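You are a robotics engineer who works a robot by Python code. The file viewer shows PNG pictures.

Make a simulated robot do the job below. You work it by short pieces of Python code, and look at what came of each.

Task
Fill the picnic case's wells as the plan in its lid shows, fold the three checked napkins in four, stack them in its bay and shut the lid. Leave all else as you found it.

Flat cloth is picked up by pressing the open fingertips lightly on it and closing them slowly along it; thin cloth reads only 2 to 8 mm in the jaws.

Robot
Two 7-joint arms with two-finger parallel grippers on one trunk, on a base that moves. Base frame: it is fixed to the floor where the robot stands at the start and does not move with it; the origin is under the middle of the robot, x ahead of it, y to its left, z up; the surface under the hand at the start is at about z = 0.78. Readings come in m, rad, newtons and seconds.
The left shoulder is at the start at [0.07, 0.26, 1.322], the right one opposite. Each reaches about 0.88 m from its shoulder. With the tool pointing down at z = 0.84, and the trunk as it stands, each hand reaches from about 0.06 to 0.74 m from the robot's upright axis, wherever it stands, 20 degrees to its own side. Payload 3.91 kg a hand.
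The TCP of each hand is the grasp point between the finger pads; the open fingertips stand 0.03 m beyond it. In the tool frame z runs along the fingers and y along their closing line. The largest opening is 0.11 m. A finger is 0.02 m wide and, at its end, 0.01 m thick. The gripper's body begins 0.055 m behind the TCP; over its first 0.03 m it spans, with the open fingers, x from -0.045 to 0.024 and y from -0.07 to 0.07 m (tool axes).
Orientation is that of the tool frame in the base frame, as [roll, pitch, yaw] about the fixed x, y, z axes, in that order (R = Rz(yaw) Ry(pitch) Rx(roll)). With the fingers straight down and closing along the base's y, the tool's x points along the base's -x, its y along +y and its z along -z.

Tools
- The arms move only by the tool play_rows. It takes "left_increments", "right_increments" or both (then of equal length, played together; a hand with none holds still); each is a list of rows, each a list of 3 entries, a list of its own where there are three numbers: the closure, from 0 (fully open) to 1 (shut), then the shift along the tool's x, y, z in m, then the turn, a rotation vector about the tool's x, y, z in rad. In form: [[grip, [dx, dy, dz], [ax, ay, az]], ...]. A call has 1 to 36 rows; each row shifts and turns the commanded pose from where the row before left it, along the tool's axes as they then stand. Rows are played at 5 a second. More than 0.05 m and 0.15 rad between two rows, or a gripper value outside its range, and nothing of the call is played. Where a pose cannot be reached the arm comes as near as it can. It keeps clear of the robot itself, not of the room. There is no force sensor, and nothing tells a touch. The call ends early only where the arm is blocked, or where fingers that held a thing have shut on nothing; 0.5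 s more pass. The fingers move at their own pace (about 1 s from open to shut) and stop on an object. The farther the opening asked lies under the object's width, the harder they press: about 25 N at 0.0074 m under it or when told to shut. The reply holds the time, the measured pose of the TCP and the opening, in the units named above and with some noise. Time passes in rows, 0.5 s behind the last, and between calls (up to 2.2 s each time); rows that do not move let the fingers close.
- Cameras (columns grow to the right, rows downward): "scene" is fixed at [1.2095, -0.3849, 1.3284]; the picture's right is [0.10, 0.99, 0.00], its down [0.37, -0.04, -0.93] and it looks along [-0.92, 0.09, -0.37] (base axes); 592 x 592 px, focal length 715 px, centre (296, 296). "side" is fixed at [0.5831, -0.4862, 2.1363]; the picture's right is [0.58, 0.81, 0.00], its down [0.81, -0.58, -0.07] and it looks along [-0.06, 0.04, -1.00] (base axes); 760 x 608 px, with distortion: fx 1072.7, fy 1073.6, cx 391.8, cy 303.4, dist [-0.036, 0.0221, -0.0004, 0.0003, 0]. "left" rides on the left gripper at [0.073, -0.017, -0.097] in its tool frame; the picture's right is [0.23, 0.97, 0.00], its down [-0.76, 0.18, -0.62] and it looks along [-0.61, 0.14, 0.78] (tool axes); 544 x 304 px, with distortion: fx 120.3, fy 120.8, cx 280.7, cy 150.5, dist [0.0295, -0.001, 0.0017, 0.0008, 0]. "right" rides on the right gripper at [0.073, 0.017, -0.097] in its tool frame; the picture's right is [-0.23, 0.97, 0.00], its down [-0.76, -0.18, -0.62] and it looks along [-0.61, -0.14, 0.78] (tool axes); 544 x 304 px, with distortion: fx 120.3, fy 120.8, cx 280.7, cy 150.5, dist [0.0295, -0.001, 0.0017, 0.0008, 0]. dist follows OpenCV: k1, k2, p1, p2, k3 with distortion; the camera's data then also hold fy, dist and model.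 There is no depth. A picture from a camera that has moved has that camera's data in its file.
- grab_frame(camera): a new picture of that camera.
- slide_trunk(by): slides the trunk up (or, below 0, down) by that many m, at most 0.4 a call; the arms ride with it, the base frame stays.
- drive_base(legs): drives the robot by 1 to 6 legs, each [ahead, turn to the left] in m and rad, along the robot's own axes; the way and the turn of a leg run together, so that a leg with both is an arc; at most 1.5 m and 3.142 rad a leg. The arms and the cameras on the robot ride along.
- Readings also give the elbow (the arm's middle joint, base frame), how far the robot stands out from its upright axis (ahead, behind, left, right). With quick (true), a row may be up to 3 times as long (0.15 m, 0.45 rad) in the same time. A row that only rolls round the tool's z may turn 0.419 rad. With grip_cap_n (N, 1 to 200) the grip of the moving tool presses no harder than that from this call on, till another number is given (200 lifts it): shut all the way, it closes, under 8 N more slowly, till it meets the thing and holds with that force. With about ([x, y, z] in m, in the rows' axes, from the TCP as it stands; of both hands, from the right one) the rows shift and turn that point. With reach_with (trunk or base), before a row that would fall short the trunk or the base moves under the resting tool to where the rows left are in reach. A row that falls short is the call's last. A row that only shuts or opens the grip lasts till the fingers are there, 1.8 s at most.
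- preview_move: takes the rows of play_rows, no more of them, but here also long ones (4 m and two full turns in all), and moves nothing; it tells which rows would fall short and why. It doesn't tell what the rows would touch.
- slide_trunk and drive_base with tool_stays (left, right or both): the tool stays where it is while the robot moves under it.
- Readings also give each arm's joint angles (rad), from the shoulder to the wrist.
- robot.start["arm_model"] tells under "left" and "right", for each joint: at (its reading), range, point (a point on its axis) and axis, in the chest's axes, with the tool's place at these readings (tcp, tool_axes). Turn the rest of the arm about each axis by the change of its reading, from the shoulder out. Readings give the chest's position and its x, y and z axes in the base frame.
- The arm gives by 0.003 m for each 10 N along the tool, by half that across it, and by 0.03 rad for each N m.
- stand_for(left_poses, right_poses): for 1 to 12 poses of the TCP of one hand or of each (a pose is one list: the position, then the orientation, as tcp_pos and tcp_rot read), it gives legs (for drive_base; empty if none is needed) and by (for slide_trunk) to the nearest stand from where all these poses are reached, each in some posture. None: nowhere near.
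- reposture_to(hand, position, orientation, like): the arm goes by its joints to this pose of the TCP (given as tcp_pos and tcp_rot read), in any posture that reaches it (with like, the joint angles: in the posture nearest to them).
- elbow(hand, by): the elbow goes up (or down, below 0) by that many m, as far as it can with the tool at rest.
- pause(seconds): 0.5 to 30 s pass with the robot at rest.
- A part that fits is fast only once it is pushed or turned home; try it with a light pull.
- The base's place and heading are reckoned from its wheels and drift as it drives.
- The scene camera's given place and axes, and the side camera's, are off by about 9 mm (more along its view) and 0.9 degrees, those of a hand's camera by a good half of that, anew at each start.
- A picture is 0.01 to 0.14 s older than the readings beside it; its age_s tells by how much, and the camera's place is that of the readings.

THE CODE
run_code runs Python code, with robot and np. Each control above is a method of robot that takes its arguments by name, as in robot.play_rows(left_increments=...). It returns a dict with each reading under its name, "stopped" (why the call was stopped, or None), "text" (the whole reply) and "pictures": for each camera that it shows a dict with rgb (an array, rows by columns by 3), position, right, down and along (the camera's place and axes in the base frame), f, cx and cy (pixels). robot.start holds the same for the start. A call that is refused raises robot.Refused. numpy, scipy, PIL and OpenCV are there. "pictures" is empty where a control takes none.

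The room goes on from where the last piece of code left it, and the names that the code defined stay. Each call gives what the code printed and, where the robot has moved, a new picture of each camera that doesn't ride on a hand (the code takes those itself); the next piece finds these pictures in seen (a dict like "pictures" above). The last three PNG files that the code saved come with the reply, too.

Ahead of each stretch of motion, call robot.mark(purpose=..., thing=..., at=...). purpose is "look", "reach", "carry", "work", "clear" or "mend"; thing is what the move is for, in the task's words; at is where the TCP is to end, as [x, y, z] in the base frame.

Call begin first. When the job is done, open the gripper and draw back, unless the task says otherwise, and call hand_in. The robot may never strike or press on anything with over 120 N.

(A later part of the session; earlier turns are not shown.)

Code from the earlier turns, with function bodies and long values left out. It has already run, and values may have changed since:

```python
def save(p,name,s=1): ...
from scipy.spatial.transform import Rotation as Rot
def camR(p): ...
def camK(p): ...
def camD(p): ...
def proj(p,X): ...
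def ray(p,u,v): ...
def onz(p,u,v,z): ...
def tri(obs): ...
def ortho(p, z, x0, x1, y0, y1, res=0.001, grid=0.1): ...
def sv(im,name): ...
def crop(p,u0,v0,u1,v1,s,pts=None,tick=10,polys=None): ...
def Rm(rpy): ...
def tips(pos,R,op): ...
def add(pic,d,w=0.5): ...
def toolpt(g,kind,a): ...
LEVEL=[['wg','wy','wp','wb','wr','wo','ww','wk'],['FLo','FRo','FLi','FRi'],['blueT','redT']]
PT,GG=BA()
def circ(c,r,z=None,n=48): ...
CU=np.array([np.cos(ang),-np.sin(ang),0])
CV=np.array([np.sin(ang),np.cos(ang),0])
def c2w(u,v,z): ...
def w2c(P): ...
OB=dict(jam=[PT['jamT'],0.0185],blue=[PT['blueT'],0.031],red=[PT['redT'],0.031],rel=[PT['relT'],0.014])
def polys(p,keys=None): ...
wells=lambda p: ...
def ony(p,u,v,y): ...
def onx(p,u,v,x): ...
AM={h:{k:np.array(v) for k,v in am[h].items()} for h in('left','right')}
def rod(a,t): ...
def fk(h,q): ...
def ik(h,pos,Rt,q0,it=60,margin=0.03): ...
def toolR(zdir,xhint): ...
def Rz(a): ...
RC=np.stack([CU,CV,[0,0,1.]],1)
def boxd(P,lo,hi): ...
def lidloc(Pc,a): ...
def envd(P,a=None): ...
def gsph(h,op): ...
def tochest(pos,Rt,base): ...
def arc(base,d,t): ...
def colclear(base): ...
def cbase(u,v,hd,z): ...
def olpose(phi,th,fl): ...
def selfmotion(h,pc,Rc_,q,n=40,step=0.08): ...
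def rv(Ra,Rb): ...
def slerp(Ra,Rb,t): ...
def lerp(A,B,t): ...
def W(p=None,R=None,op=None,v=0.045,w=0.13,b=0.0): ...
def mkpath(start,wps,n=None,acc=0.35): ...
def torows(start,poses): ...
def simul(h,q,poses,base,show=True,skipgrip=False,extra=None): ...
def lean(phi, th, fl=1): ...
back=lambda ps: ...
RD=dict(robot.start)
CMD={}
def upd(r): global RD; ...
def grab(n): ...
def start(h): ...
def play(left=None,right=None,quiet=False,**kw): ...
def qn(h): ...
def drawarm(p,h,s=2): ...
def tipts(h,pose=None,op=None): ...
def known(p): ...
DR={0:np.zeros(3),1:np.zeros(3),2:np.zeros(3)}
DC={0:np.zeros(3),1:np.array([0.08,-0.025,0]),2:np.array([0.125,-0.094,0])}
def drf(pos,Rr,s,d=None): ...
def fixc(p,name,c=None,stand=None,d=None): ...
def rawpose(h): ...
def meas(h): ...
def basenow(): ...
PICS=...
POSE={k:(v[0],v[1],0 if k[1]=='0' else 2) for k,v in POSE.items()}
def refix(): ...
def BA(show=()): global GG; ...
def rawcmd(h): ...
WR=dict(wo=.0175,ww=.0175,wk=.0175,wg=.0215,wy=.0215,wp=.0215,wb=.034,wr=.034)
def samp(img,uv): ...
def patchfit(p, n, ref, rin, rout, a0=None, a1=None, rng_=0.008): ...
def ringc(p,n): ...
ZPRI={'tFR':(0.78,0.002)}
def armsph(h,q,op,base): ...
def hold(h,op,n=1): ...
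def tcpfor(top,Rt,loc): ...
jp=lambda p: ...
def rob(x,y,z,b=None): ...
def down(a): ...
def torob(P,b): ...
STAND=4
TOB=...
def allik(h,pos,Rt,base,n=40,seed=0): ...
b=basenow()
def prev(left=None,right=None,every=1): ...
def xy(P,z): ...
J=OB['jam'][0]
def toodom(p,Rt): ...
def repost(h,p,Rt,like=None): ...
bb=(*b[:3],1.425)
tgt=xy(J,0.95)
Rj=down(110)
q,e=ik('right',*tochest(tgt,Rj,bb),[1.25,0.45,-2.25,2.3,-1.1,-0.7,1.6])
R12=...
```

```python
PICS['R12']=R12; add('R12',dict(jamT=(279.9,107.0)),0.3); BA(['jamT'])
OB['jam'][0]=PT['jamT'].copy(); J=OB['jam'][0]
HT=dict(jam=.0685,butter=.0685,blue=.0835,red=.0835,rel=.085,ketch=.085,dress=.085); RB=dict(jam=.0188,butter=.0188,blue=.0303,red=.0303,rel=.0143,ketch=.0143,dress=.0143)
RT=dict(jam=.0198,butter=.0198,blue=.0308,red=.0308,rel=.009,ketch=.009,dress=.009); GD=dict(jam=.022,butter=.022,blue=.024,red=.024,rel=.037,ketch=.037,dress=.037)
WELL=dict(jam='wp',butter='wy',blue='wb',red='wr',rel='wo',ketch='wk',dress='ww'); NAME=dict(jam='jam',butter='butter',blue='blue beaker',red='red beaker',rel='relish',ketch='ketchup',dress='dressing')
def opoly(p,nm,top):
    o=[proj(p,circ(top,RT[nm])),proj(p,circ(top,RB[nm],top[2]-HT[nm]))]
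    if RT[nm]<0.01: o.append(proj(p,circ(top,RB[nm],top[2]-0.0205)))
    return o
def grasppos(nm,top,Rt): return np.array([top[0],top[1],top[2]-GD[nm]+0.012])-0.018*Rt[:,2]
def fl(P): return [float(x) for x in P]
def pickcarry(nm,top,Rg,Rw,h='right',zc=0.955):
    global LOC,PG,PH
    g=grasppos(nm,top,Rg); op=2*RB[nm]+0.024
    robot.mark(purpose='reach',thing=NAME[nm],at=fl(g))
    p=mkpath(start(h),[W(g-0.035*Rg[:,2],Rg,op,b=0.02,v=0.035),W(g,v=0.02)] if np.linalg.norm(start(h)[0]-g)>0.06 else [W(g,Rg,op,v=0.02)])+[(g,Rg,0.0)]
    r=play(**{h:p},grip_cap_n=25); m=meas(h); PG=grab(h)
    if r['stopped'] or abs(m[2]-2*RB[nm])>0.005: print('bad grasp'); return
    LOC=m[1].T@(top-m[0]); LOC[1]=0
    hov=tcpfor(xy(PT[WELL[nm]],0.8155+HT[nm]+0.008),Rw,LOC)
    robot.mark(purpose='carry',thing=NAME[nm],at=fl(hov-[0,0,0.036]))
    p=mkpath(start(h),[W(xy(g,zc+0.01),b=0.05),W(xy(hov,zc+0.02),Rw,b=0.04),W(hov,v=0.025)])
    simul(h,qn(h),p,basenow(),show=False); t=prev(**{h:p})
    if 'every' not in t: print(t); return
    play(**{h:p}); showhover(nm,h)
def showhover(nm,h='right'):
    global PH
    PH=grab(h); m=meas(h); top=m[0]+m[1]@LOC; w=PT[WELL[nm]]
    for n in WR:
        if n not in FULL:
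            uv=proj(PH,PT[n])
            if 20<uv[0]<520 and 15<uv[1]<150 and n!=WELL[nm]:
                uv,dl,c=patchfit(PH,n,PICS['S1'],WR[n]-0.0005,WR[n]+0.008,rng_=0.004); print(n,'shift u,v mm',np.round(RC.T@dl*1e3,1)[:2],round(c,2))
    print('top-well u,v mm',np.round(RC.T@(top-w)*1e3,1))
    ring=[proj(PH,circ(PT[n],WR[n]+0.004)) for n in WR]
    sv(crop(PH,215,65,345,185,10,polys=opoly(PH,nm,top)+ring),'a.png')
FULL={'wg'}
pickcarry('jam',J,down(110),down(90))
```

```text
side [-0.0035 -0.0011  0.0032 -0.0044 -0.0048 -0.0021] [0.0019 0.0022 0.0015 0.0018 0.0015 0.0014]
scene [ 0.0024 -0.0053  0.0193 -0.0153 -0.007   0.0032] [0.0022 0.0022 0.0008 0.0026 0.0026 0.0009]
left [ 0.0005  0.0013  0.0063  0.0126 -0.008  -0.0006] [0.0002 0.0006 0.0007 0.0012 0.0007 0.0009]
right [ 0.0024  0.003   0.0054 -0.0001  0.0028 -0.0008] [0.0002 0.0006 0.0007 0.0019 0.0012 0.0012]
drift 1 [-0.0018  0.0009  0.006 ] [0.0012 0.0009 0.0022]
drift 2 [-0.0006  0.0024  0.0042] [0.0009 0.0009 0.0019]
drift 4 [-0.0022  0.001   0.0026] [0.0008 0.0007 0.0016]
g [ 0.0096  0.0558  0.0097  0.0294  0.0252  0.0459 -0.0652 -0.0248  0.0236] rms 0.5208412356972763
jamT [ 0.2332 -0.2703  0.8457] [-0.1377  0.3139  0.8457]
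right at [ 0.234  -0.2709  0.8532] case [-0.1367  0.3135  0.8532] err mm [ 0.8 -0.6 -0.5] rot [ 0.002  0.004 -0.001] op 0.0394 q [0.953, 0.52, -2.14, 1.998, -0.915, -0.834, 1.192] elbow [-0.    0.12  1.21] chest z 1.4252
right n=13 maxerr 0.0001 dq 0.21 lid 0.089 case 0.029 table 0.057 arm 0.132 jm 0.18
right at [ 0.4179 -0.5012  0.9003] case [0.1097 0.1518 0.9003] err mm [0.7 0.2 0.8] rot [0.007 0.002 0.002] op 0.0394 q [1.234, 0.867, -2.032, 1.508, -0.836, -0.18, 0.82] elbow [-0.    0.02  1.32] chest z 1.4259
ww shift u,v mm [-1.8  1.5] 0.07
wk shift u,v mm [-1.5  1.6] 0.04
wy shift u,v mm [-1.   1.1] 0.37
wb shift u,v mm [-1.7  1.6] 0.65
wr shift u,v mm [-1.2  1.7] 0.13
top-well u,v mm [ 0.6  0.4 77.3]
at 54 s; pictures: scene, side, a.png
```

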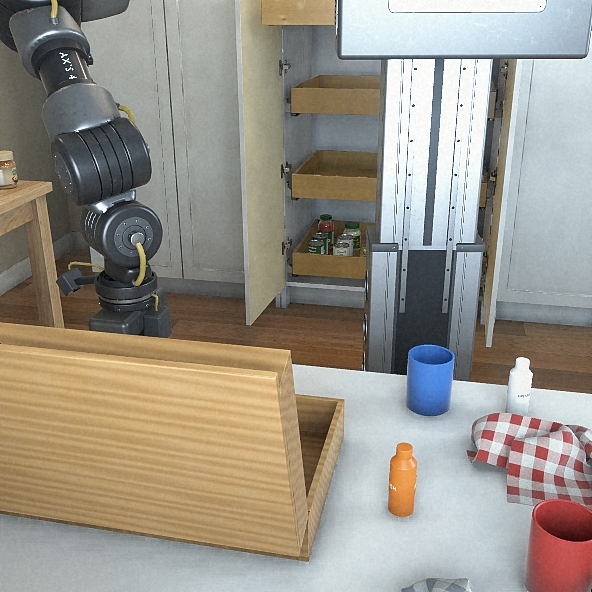

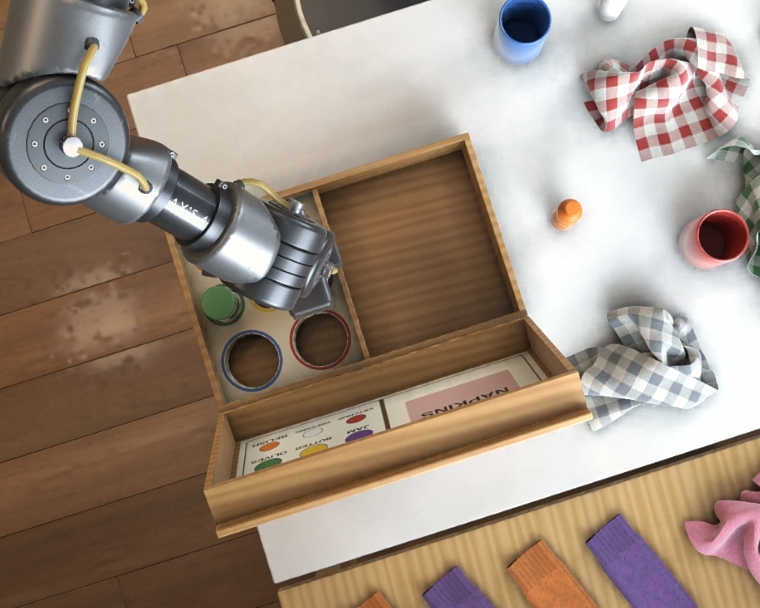

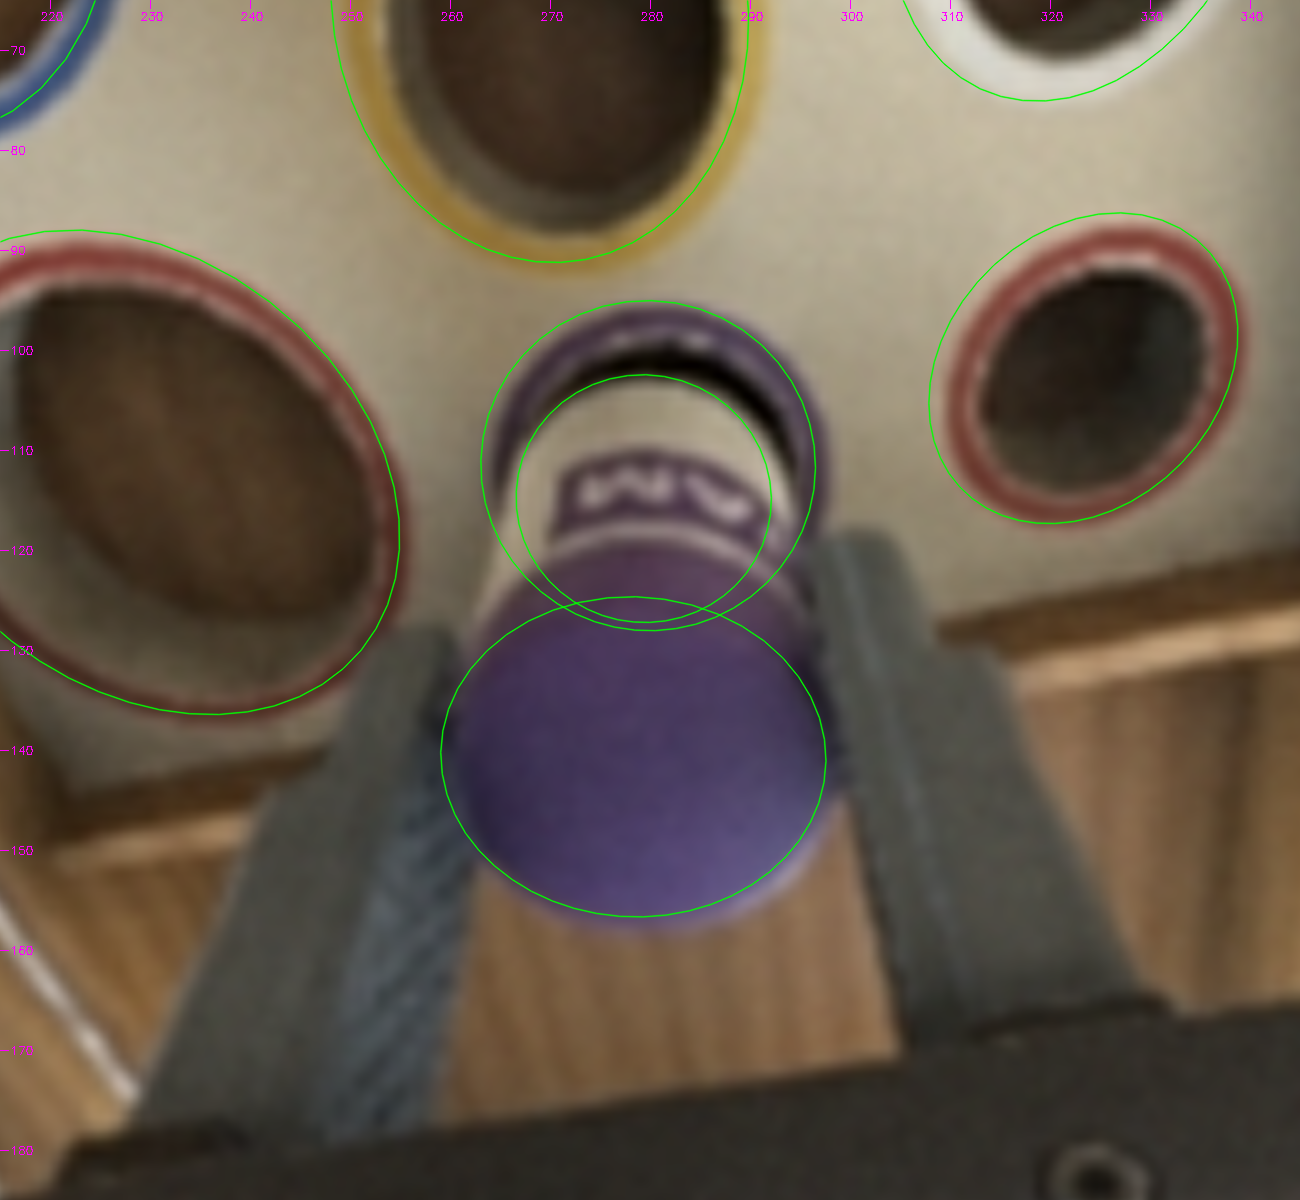

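```python
def regwells(key,p,names):
    PICS[key]=p
    for n in names:
        uv,dl,c=patchfit(p,n,PICS['S1'],WR[n]-0.0005,WR[n]+0.008,rng_=0.004); add(key,{n:uv},0.35)
def seat_go(nm,du,dv,zg,nxt,Rn,h='right',zc=0.96,pre=0.085):
    global PP
    s=start(h); q=s[0]+(du*CU+dv*CV)*1e-3; st_=xy(q,zg+0.0083)
    r=play(**{h:mkpath(s,[W(q-[0,0,0.003],v=0.005),W(st_,v=0.01)])}); m=meas(h)
    if r['stopped'] or m[0][2]-st_[2]>0.0025: print('not seated'); showhover(nm,h); return False
    FULL.add(WELL[nm]); robot.mark(purpose='clear',thing=NAME[nm],at=fl(xy(q,zc)))
    op=m[2]+0.009; p=hold(h,op,1)
    if nxt is None:
        p+=mkpath(p[-1],[W(xy(q,zc),v=0.035)]); play(**{h:p}); return True
    g=grasppos(nxt,OB[nxt][0],Rn); robot.mark(purpose='reach',thing=NAME[nxt],at=fl(g))
    p+=mkpath(p[-1],[W(st_+[0,0,0.04],v=0.025),W(xy(q,zc+0.02),b=0.04),W(xy(g-pre*Rn[:,2],zc+0.01),Rn,2*RB[nxt]+0.03,b=0.04),W(g-pre*Rn[:,2]*0.8)])
    simul(h,qn(h),p,basenow(),show=False); t=prev(**{h:p})
    if 'every' not in t: print(t); return False
    play(**{h:p}); PP=grab(h); sv(crop(PP,215,65,345,185,10,polys=opoly(PP,nxt,OB[nxt][0])),'a.png'); return True
regwells('H1',PH,['ww','wk','wr'])
seat_go('jam',-1.7,1.7,0.8532,'blue',down(130))
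```

```text
right at [ 0.4165 -0.4991  0.8626] case [0.1077 0.1534 0.8626] err mm [0.4 0.2 1.1] rot [0.008 0.002 0.   ] op 0.0394 q [1.148, 0.815, -2.03, 1.4, -0.766, -0.169, 0.78] elbow [-0.    0.03  1.3 ] chest z 1.4259
right n=16 maxerr 0.0002 dq 0.13 lid 0.078 case -0.008 table 0.051 arm 0.121 jm 0.17
right at [ 0.3179 -0.1074  0.9356] case [-0.1078  0.4949  0.9356] err mm [-0.5  0.8 -1.2] rot [-0.     0.005 -0.002] op 0.0893 q [1.237, -0.012, -2.098, 1.904, -1.183, -0.482, 1.403] elbow [0.04 0.33 1.29] chest z 1.4257
at 60 s; pictures: scene, side, a.png
```

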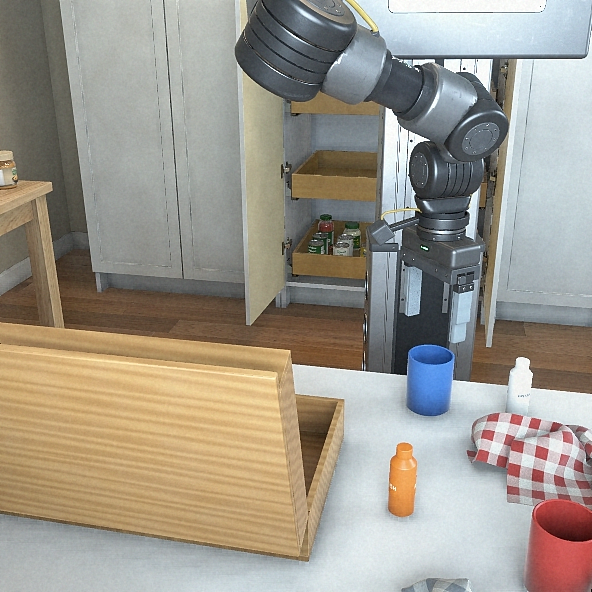

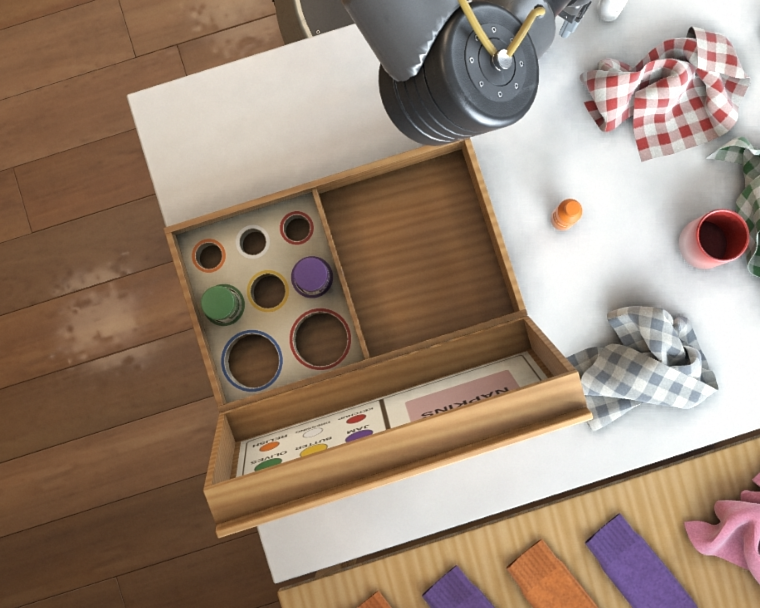

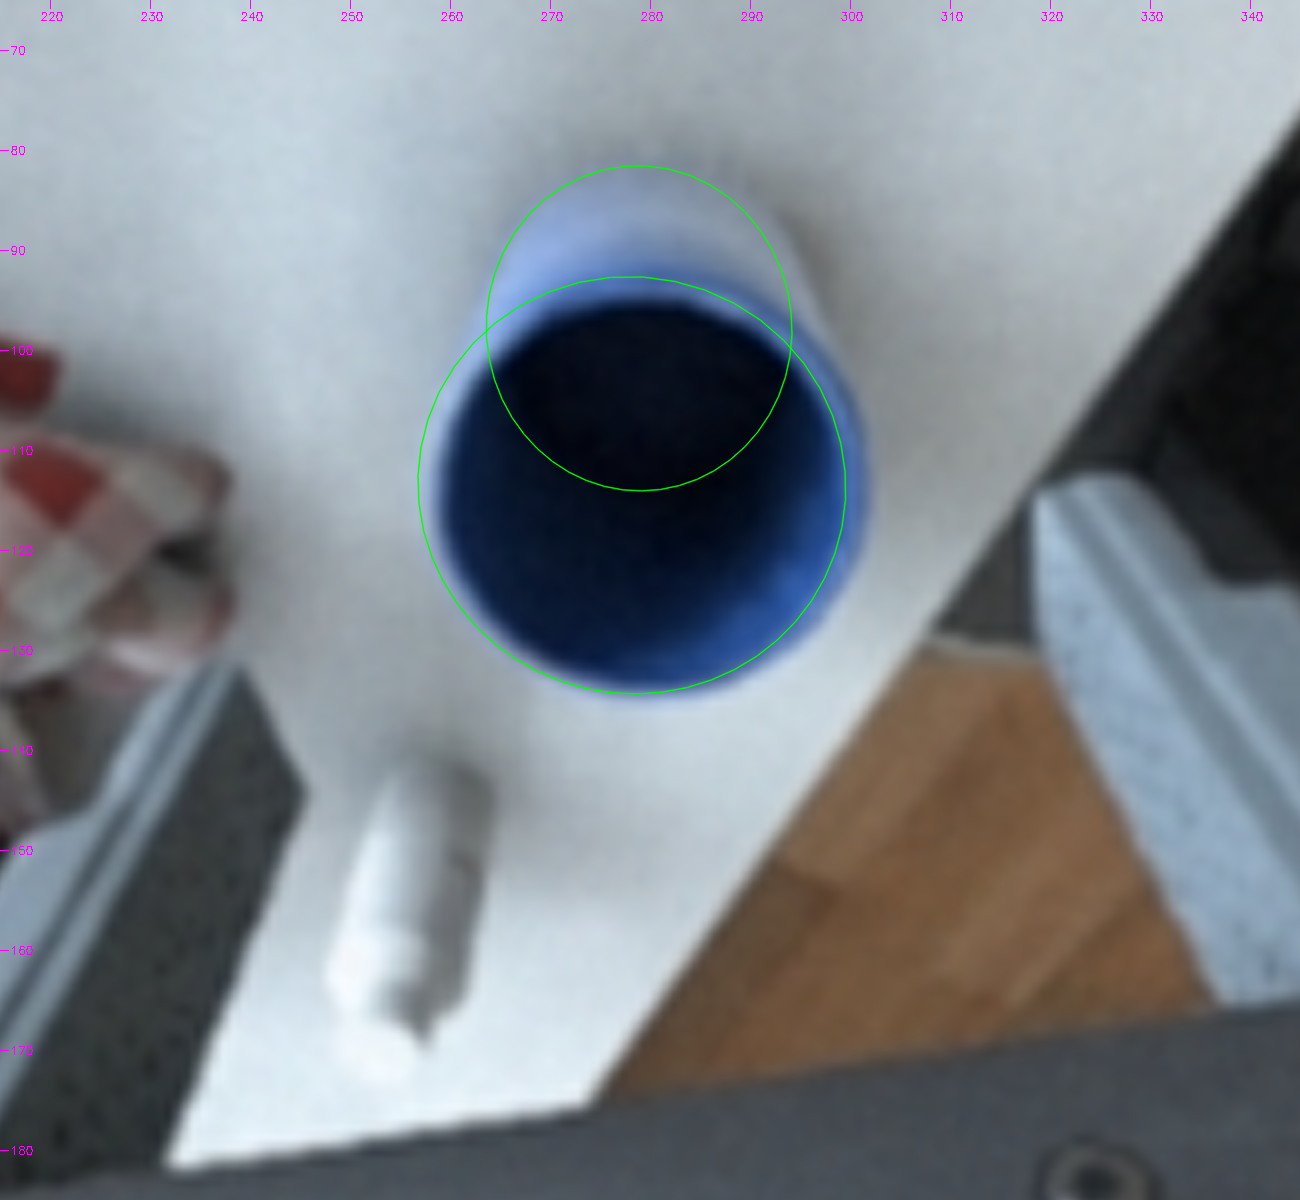

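```python
def reobs(key,p,n,dx,dy,s=0.3):
    PICS[key]=p; add(key,{n:proj(p,PT[n])+[dx,dy]},s)
def upob():
    for k,n in dict(blue='blueT',red='redT',rel='relT',butter='butT',ketch='ketT',dress='dreT').items(): OB[k][0]=PT[n].copy()
reobs('P2',PP,'blueT',1.3,0.0)
ZPRI.update(jamT=(0.848,0.0005))
BA(['blueT','wb']); upob()
pickcarry('blue',OB['blue'][0],down(130),down(75),zc=0.975)
```

```text
side [-0.0012 -0.0012  0.0048 -0.0035 -0.0067 -0.0013] [0.0018 0.0022 0.0013 0.0017 0.0014 0.0013]
scene [ 0.0026 -0.004   0.0202 -0.0129 -0.0073  0.003 ] [0.0022 0.0021 0.0008 0.0023 0.0026 0.0009]
left [ 0.0006  0.0014  0.006   0.0132 -0.0084  0.0007] [0.0002 0.0005 0.0006 0.0011 0.0006 0.0008]
right [ 0.0023  0.0032  0.0051  0.002   0.0035 -0.    ] [0.0002 0.0005 0.0006 0.0015 0.001  0.0011]
drift 1 [-0.0022  0.0008  0.0059] [0.0012 0.0009 0.0022]
drift 2 [-0.0019  0.0027  0.0047] [0.0009 0.0008 0.0018]
drift 4 [-0.0016  0.0011  0.0017] [0.0007 0.0006 0.0015]
g [ 0.0096  0.0558  0.0097  0.0291  0.0252  0.0459 -0.0654 -0.0241  0.0237] rms 0.5789951344792393
('R12', 'jamT') [-0.3  3.4]
blueT [ 0.3173 -0.1088  0.8626] [-0.108   0.4935  0.8626]
wb [ 0.457  -0.62    0.8163] [0.1838 0.0511 0.8163]
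right at [ 0.3171 -0.109   0.8675] case [-0.1081  0.4932  0.8675] err mm [-0.2 -0.2 -1.1] rot [ 0.     0.005 -0.001] op 0.0629 q [1.103, 0.0, -2.155, 1.7, -1.054, -0.538, 1.192] elbow [0.02 0.32 1.24] chest z 1.4257
right n=19 maxerr 0.0001 dq 0.16 lid 0.021 case 0.042 table 0.071 arm 0.061 jm 0.21
right at [ 0.4577 -0.6193  0.9131] case [0.1842 0.052  0.9131] err mm [0.7 0.8 1.2] rot [0.006 0.004 0.002] op 0.0629 q [1.271, 0.85, -2.079, 1.07, -0.822, 0.14, 0.784] elbow [0.   0.02 1.33] chest z 1.4258
wo shift u,v mm [-0.8  0.9] 0.06
ww shift u,v mm [-1.  1.] 0.05
wk shift u,v mm [-0.5  1.3] 0.09
wy shift u,v mm [-5.9 -3.2] 0.6
wr shift u,v mm [15.   3.1] 0.57
top-well u,v mm [ 0.5  1.  91.9]
at 66 s; pictures: scene, side, a.png
```

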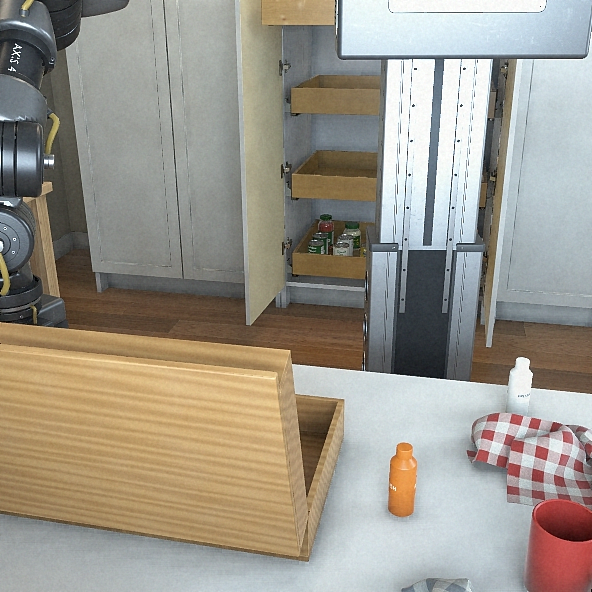

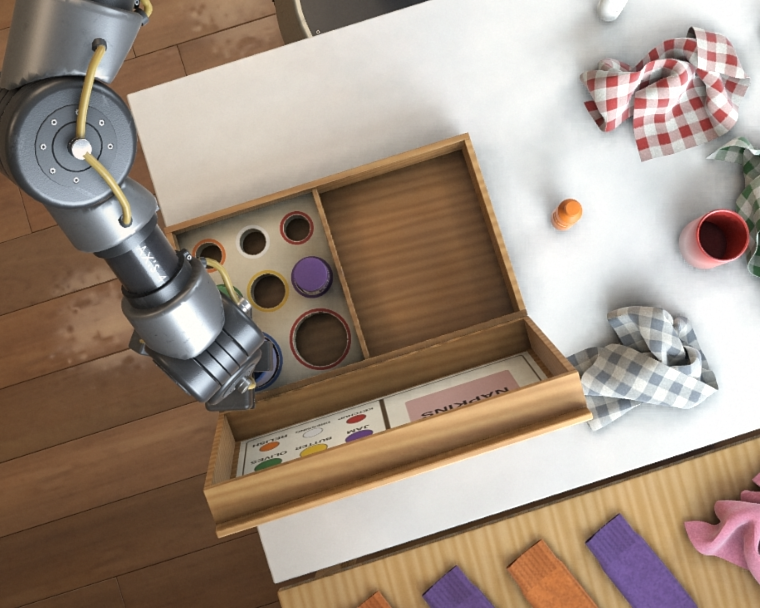

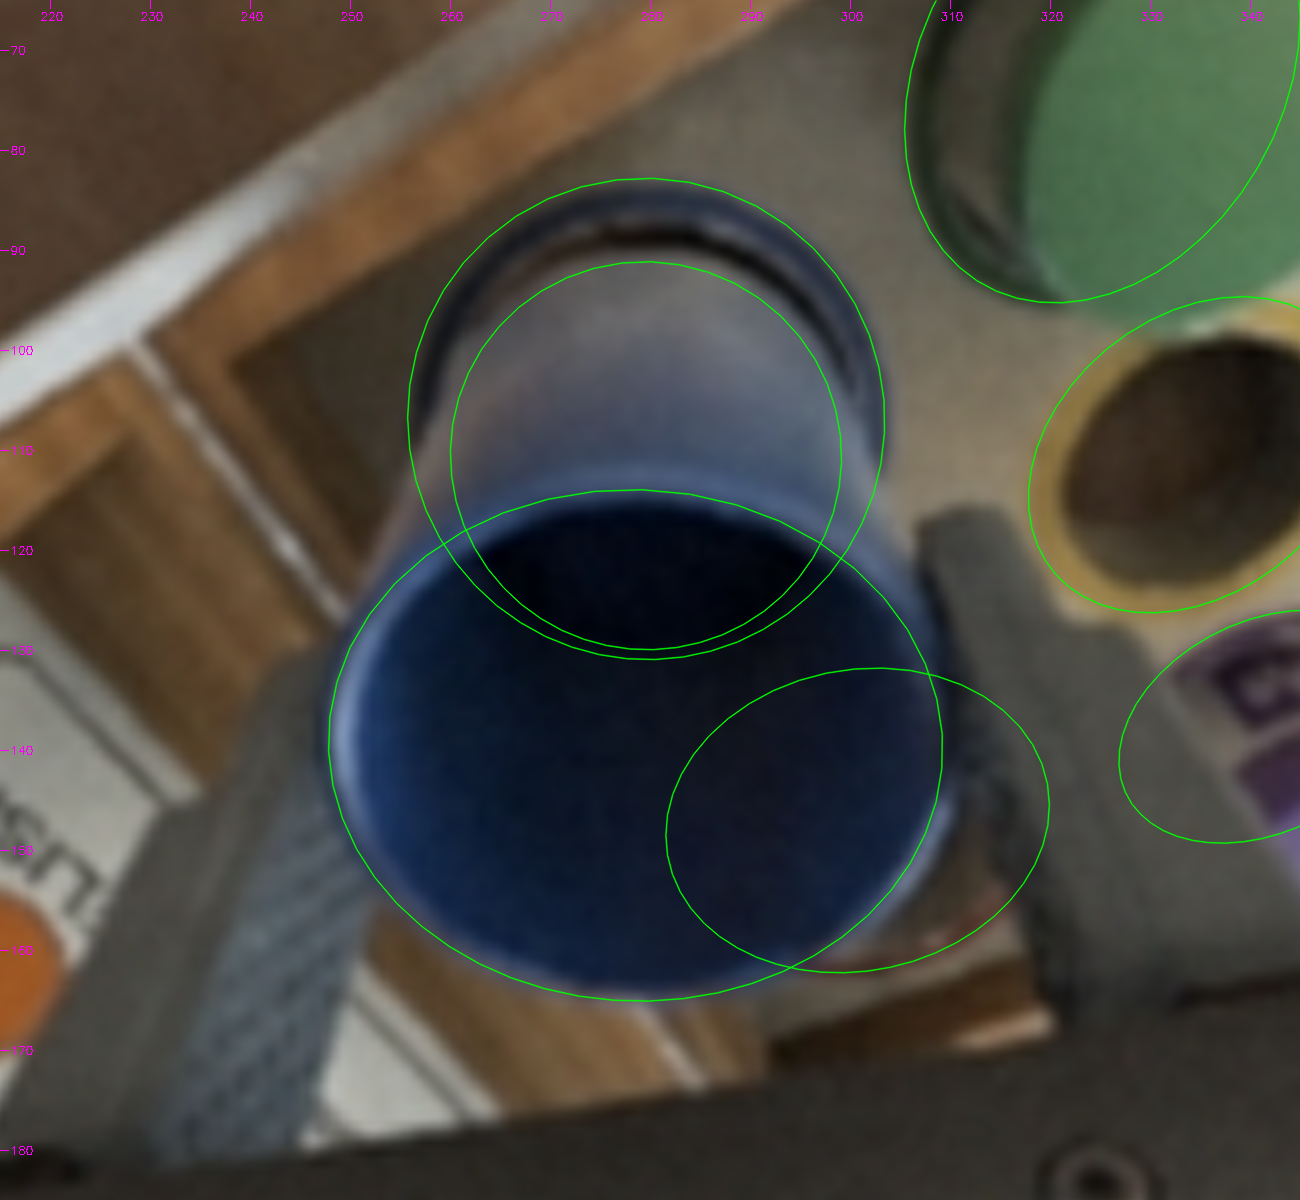

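```python
regwells('H2',PH,['wo','ww','wk'])
RB.update(blue=.0313,red=.0313); RT.update(blue=.0315,red=.0315)
seat_go('blue',-0.9,0.9,0.8675,'dress',down(140),zc=0.965)
```

```text
right at [ 0.4574 -0.6182  0.8765] case [0.1836 0.0529 0.8765] err mm [1.  0.8 0.7] rot [0.006 0.004 0.002] op 0.0629 q [1.178, 0.785, -2.073, 0.939, -0.761, 0.178, 0.763] elbow [0.01 0.04 1.3 ] chest z 1.4258
right n=21 maxerr 0.0001 dq 0.16 lid 0.005 case 0.006 table 0.065 arm 0.050 jm 0.11
right at [0.3512 0.0108 0.9242] case [-0.1129  0.6177  0.9242] err mm [-0.7  0.4 -1.8] rot [ 0.002  0.005 -0.007] op 0.0597 q [1.201, -0.297, -2.063, 1.487, -1.169, -0.325, 1.119] elbow [-0.    0.43  1.28] chest z 1.4258
at 73 s; pictures: scene, side, a.png
```

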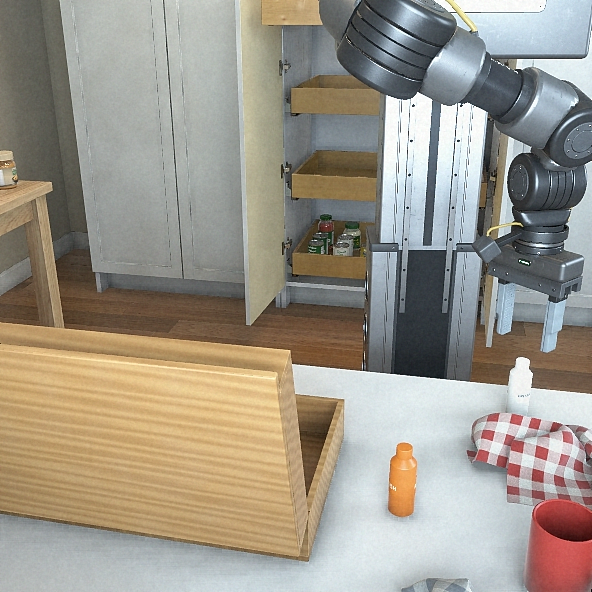

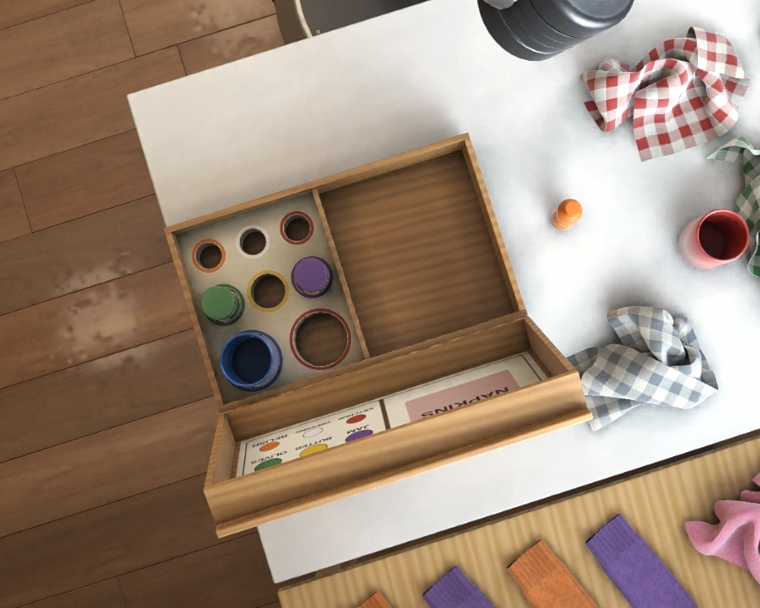

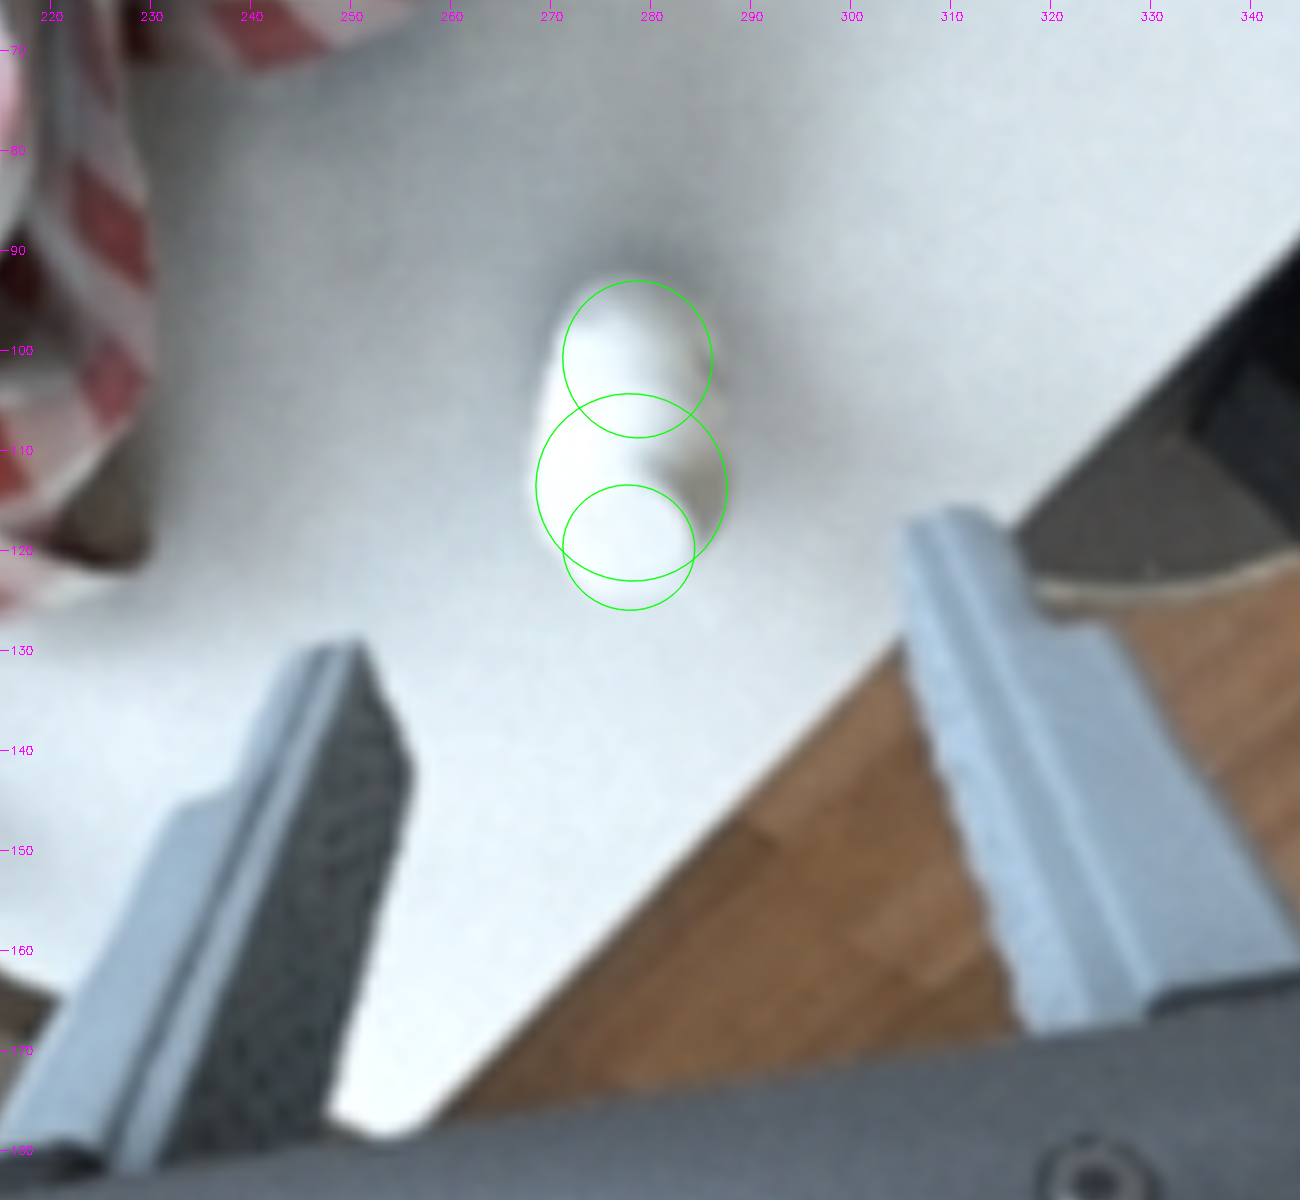

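```python
top=OB['dress'][0]+0.0008*down(140)[:,0]
pickcarry('dress',top,down(140),down(90),zc=0.965)
```

```text
right at [0.3522 0.01   0.8566] case [-0.1117  0.6172  0.8566] err mm [-0.1  0.3 -1.4] rot [-0.     0.007 -0.002] op 0.0287 q [1.014, -0.279, -2.051, 1.251, -1.114, -0.415, 0.881] elbow [-0.03  0.42  1.23] chest z 1.4254
right n=19 maxerr 0.0001 dq 0.17 lid 0.151 case 0.030 table 0.061 arm 0.192 jm 0.07
right at [ 0.3388 -0.5335  0.9006] case [0.0446 0.0966 0.9006] err mm [0.9 0.3 0.5] rot [ 0.004  0.002 -0.006] op 0.0287 q [1.18, 1.066, -2.035, 1.686, -0.777, -0.272, 0.74] elbow [-0.05 -0.04  1.33] chest z 1.4247
wo shift u,v mm [-0.2  0.4] 0.14
wk shift u,v mm [-7.3  1.4] 0.48
wy shift u,v mm [2.1 0.5] 0.3
top-well u,v mm [ 0.8  0.6 92.7]
at 79 s; pictures: scene, side, a.png
```

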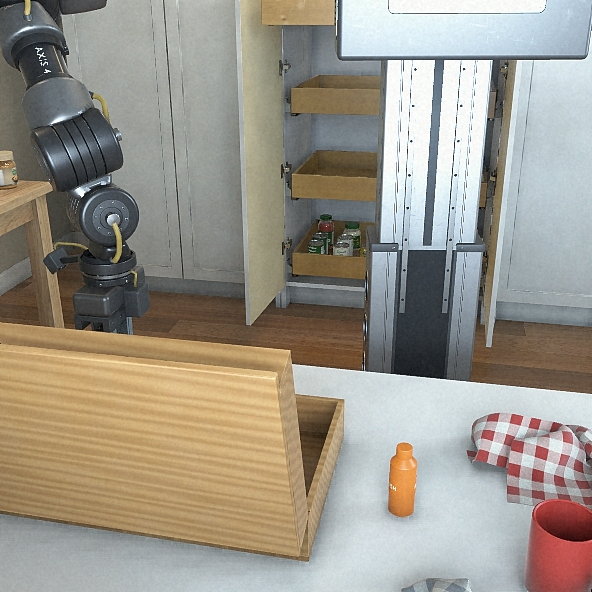

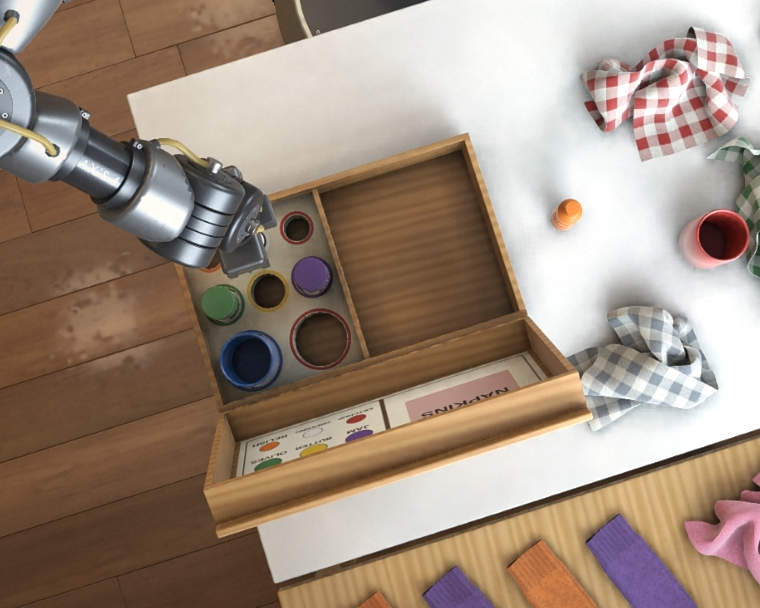

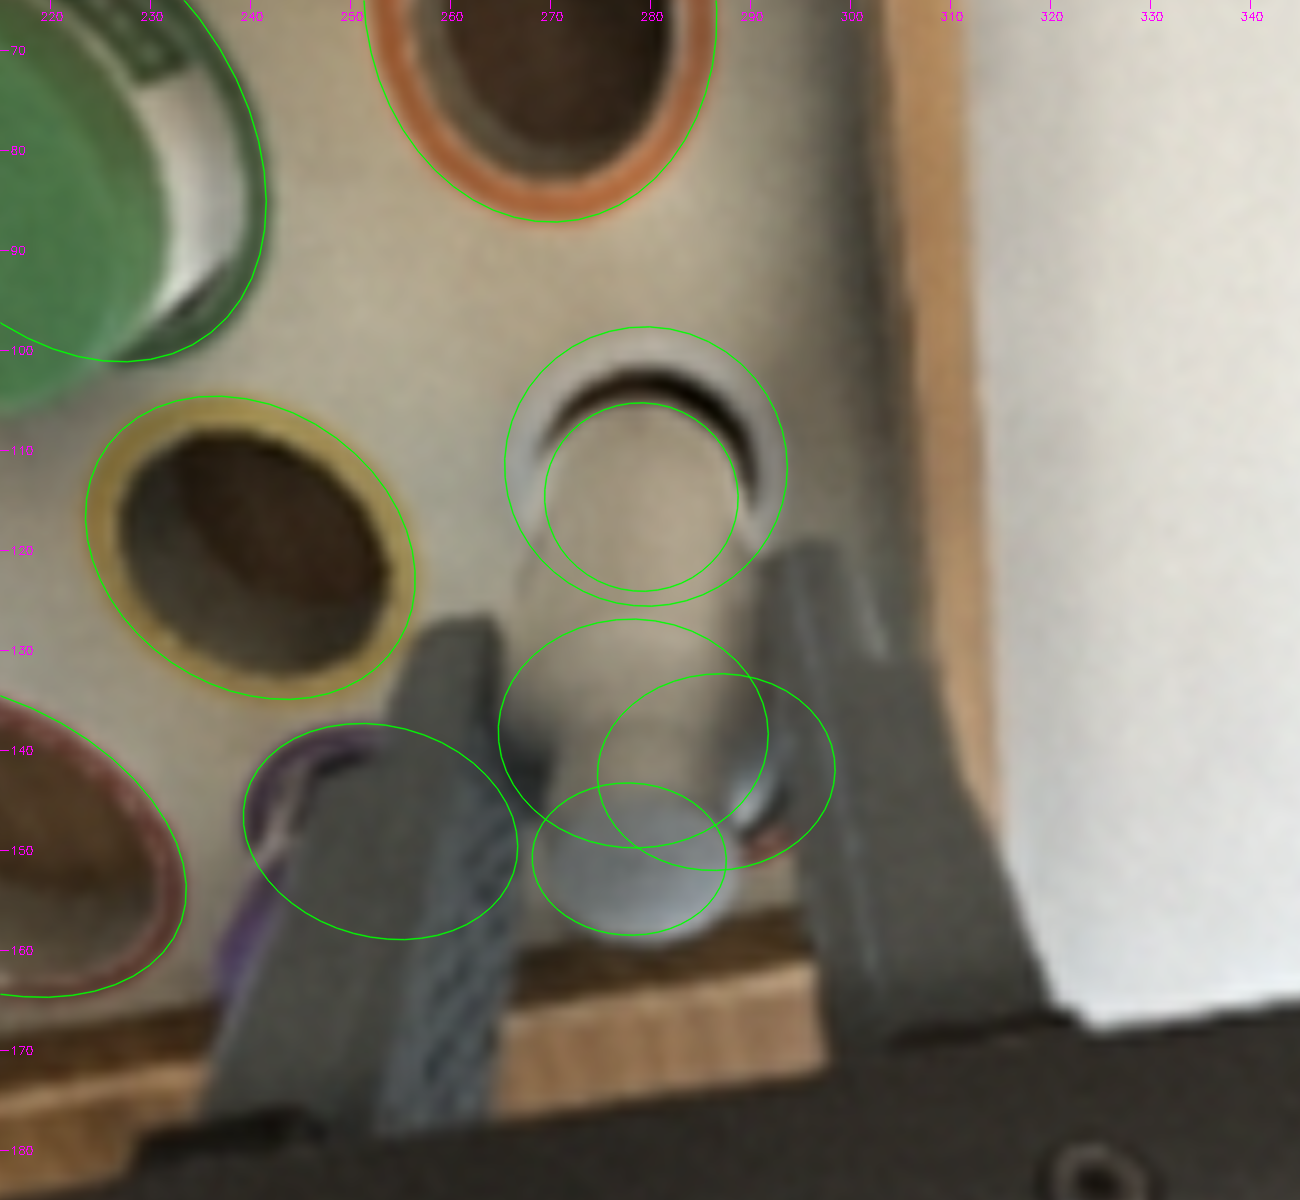

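```python
seat_go('dress',-1.1,-0.1,0.8566,'rel',down(120),zc=0.965)
```

```text
right at [ 0.3374 -0.5337  0.8653] case [0.0433 0.0959 0.8653] err mm [ 0.6 -0.1  0.4] rot [ 0.004  0.003 -0.006] op 0.0287 q [1.098, 1.014, -2.035, 1.585, -0.696, -0.26, 0.702] elbow [-0.05 -0.03  1.31] chest z 1.4247
right n=16 maxerr 0.0001 dq 0.15 lid 0.113 case -0.005 table 0.054 arm 0.157 jm 0.32
right at [ 0.5368 -0.1977  0.9252] case [0.1283 0.4772 0.9252] err mm [-0.2  1.6 -0.8] rot [-0.     0.009 -0.002] op 0.0568 q [1.293, 0.126, -1.984, 1.197, -1.063, -0.106, 0.77] elbow [0.06 0.29 1.31] chest z 1.4249
at 84 s; pictures: scene, side, a.png
```

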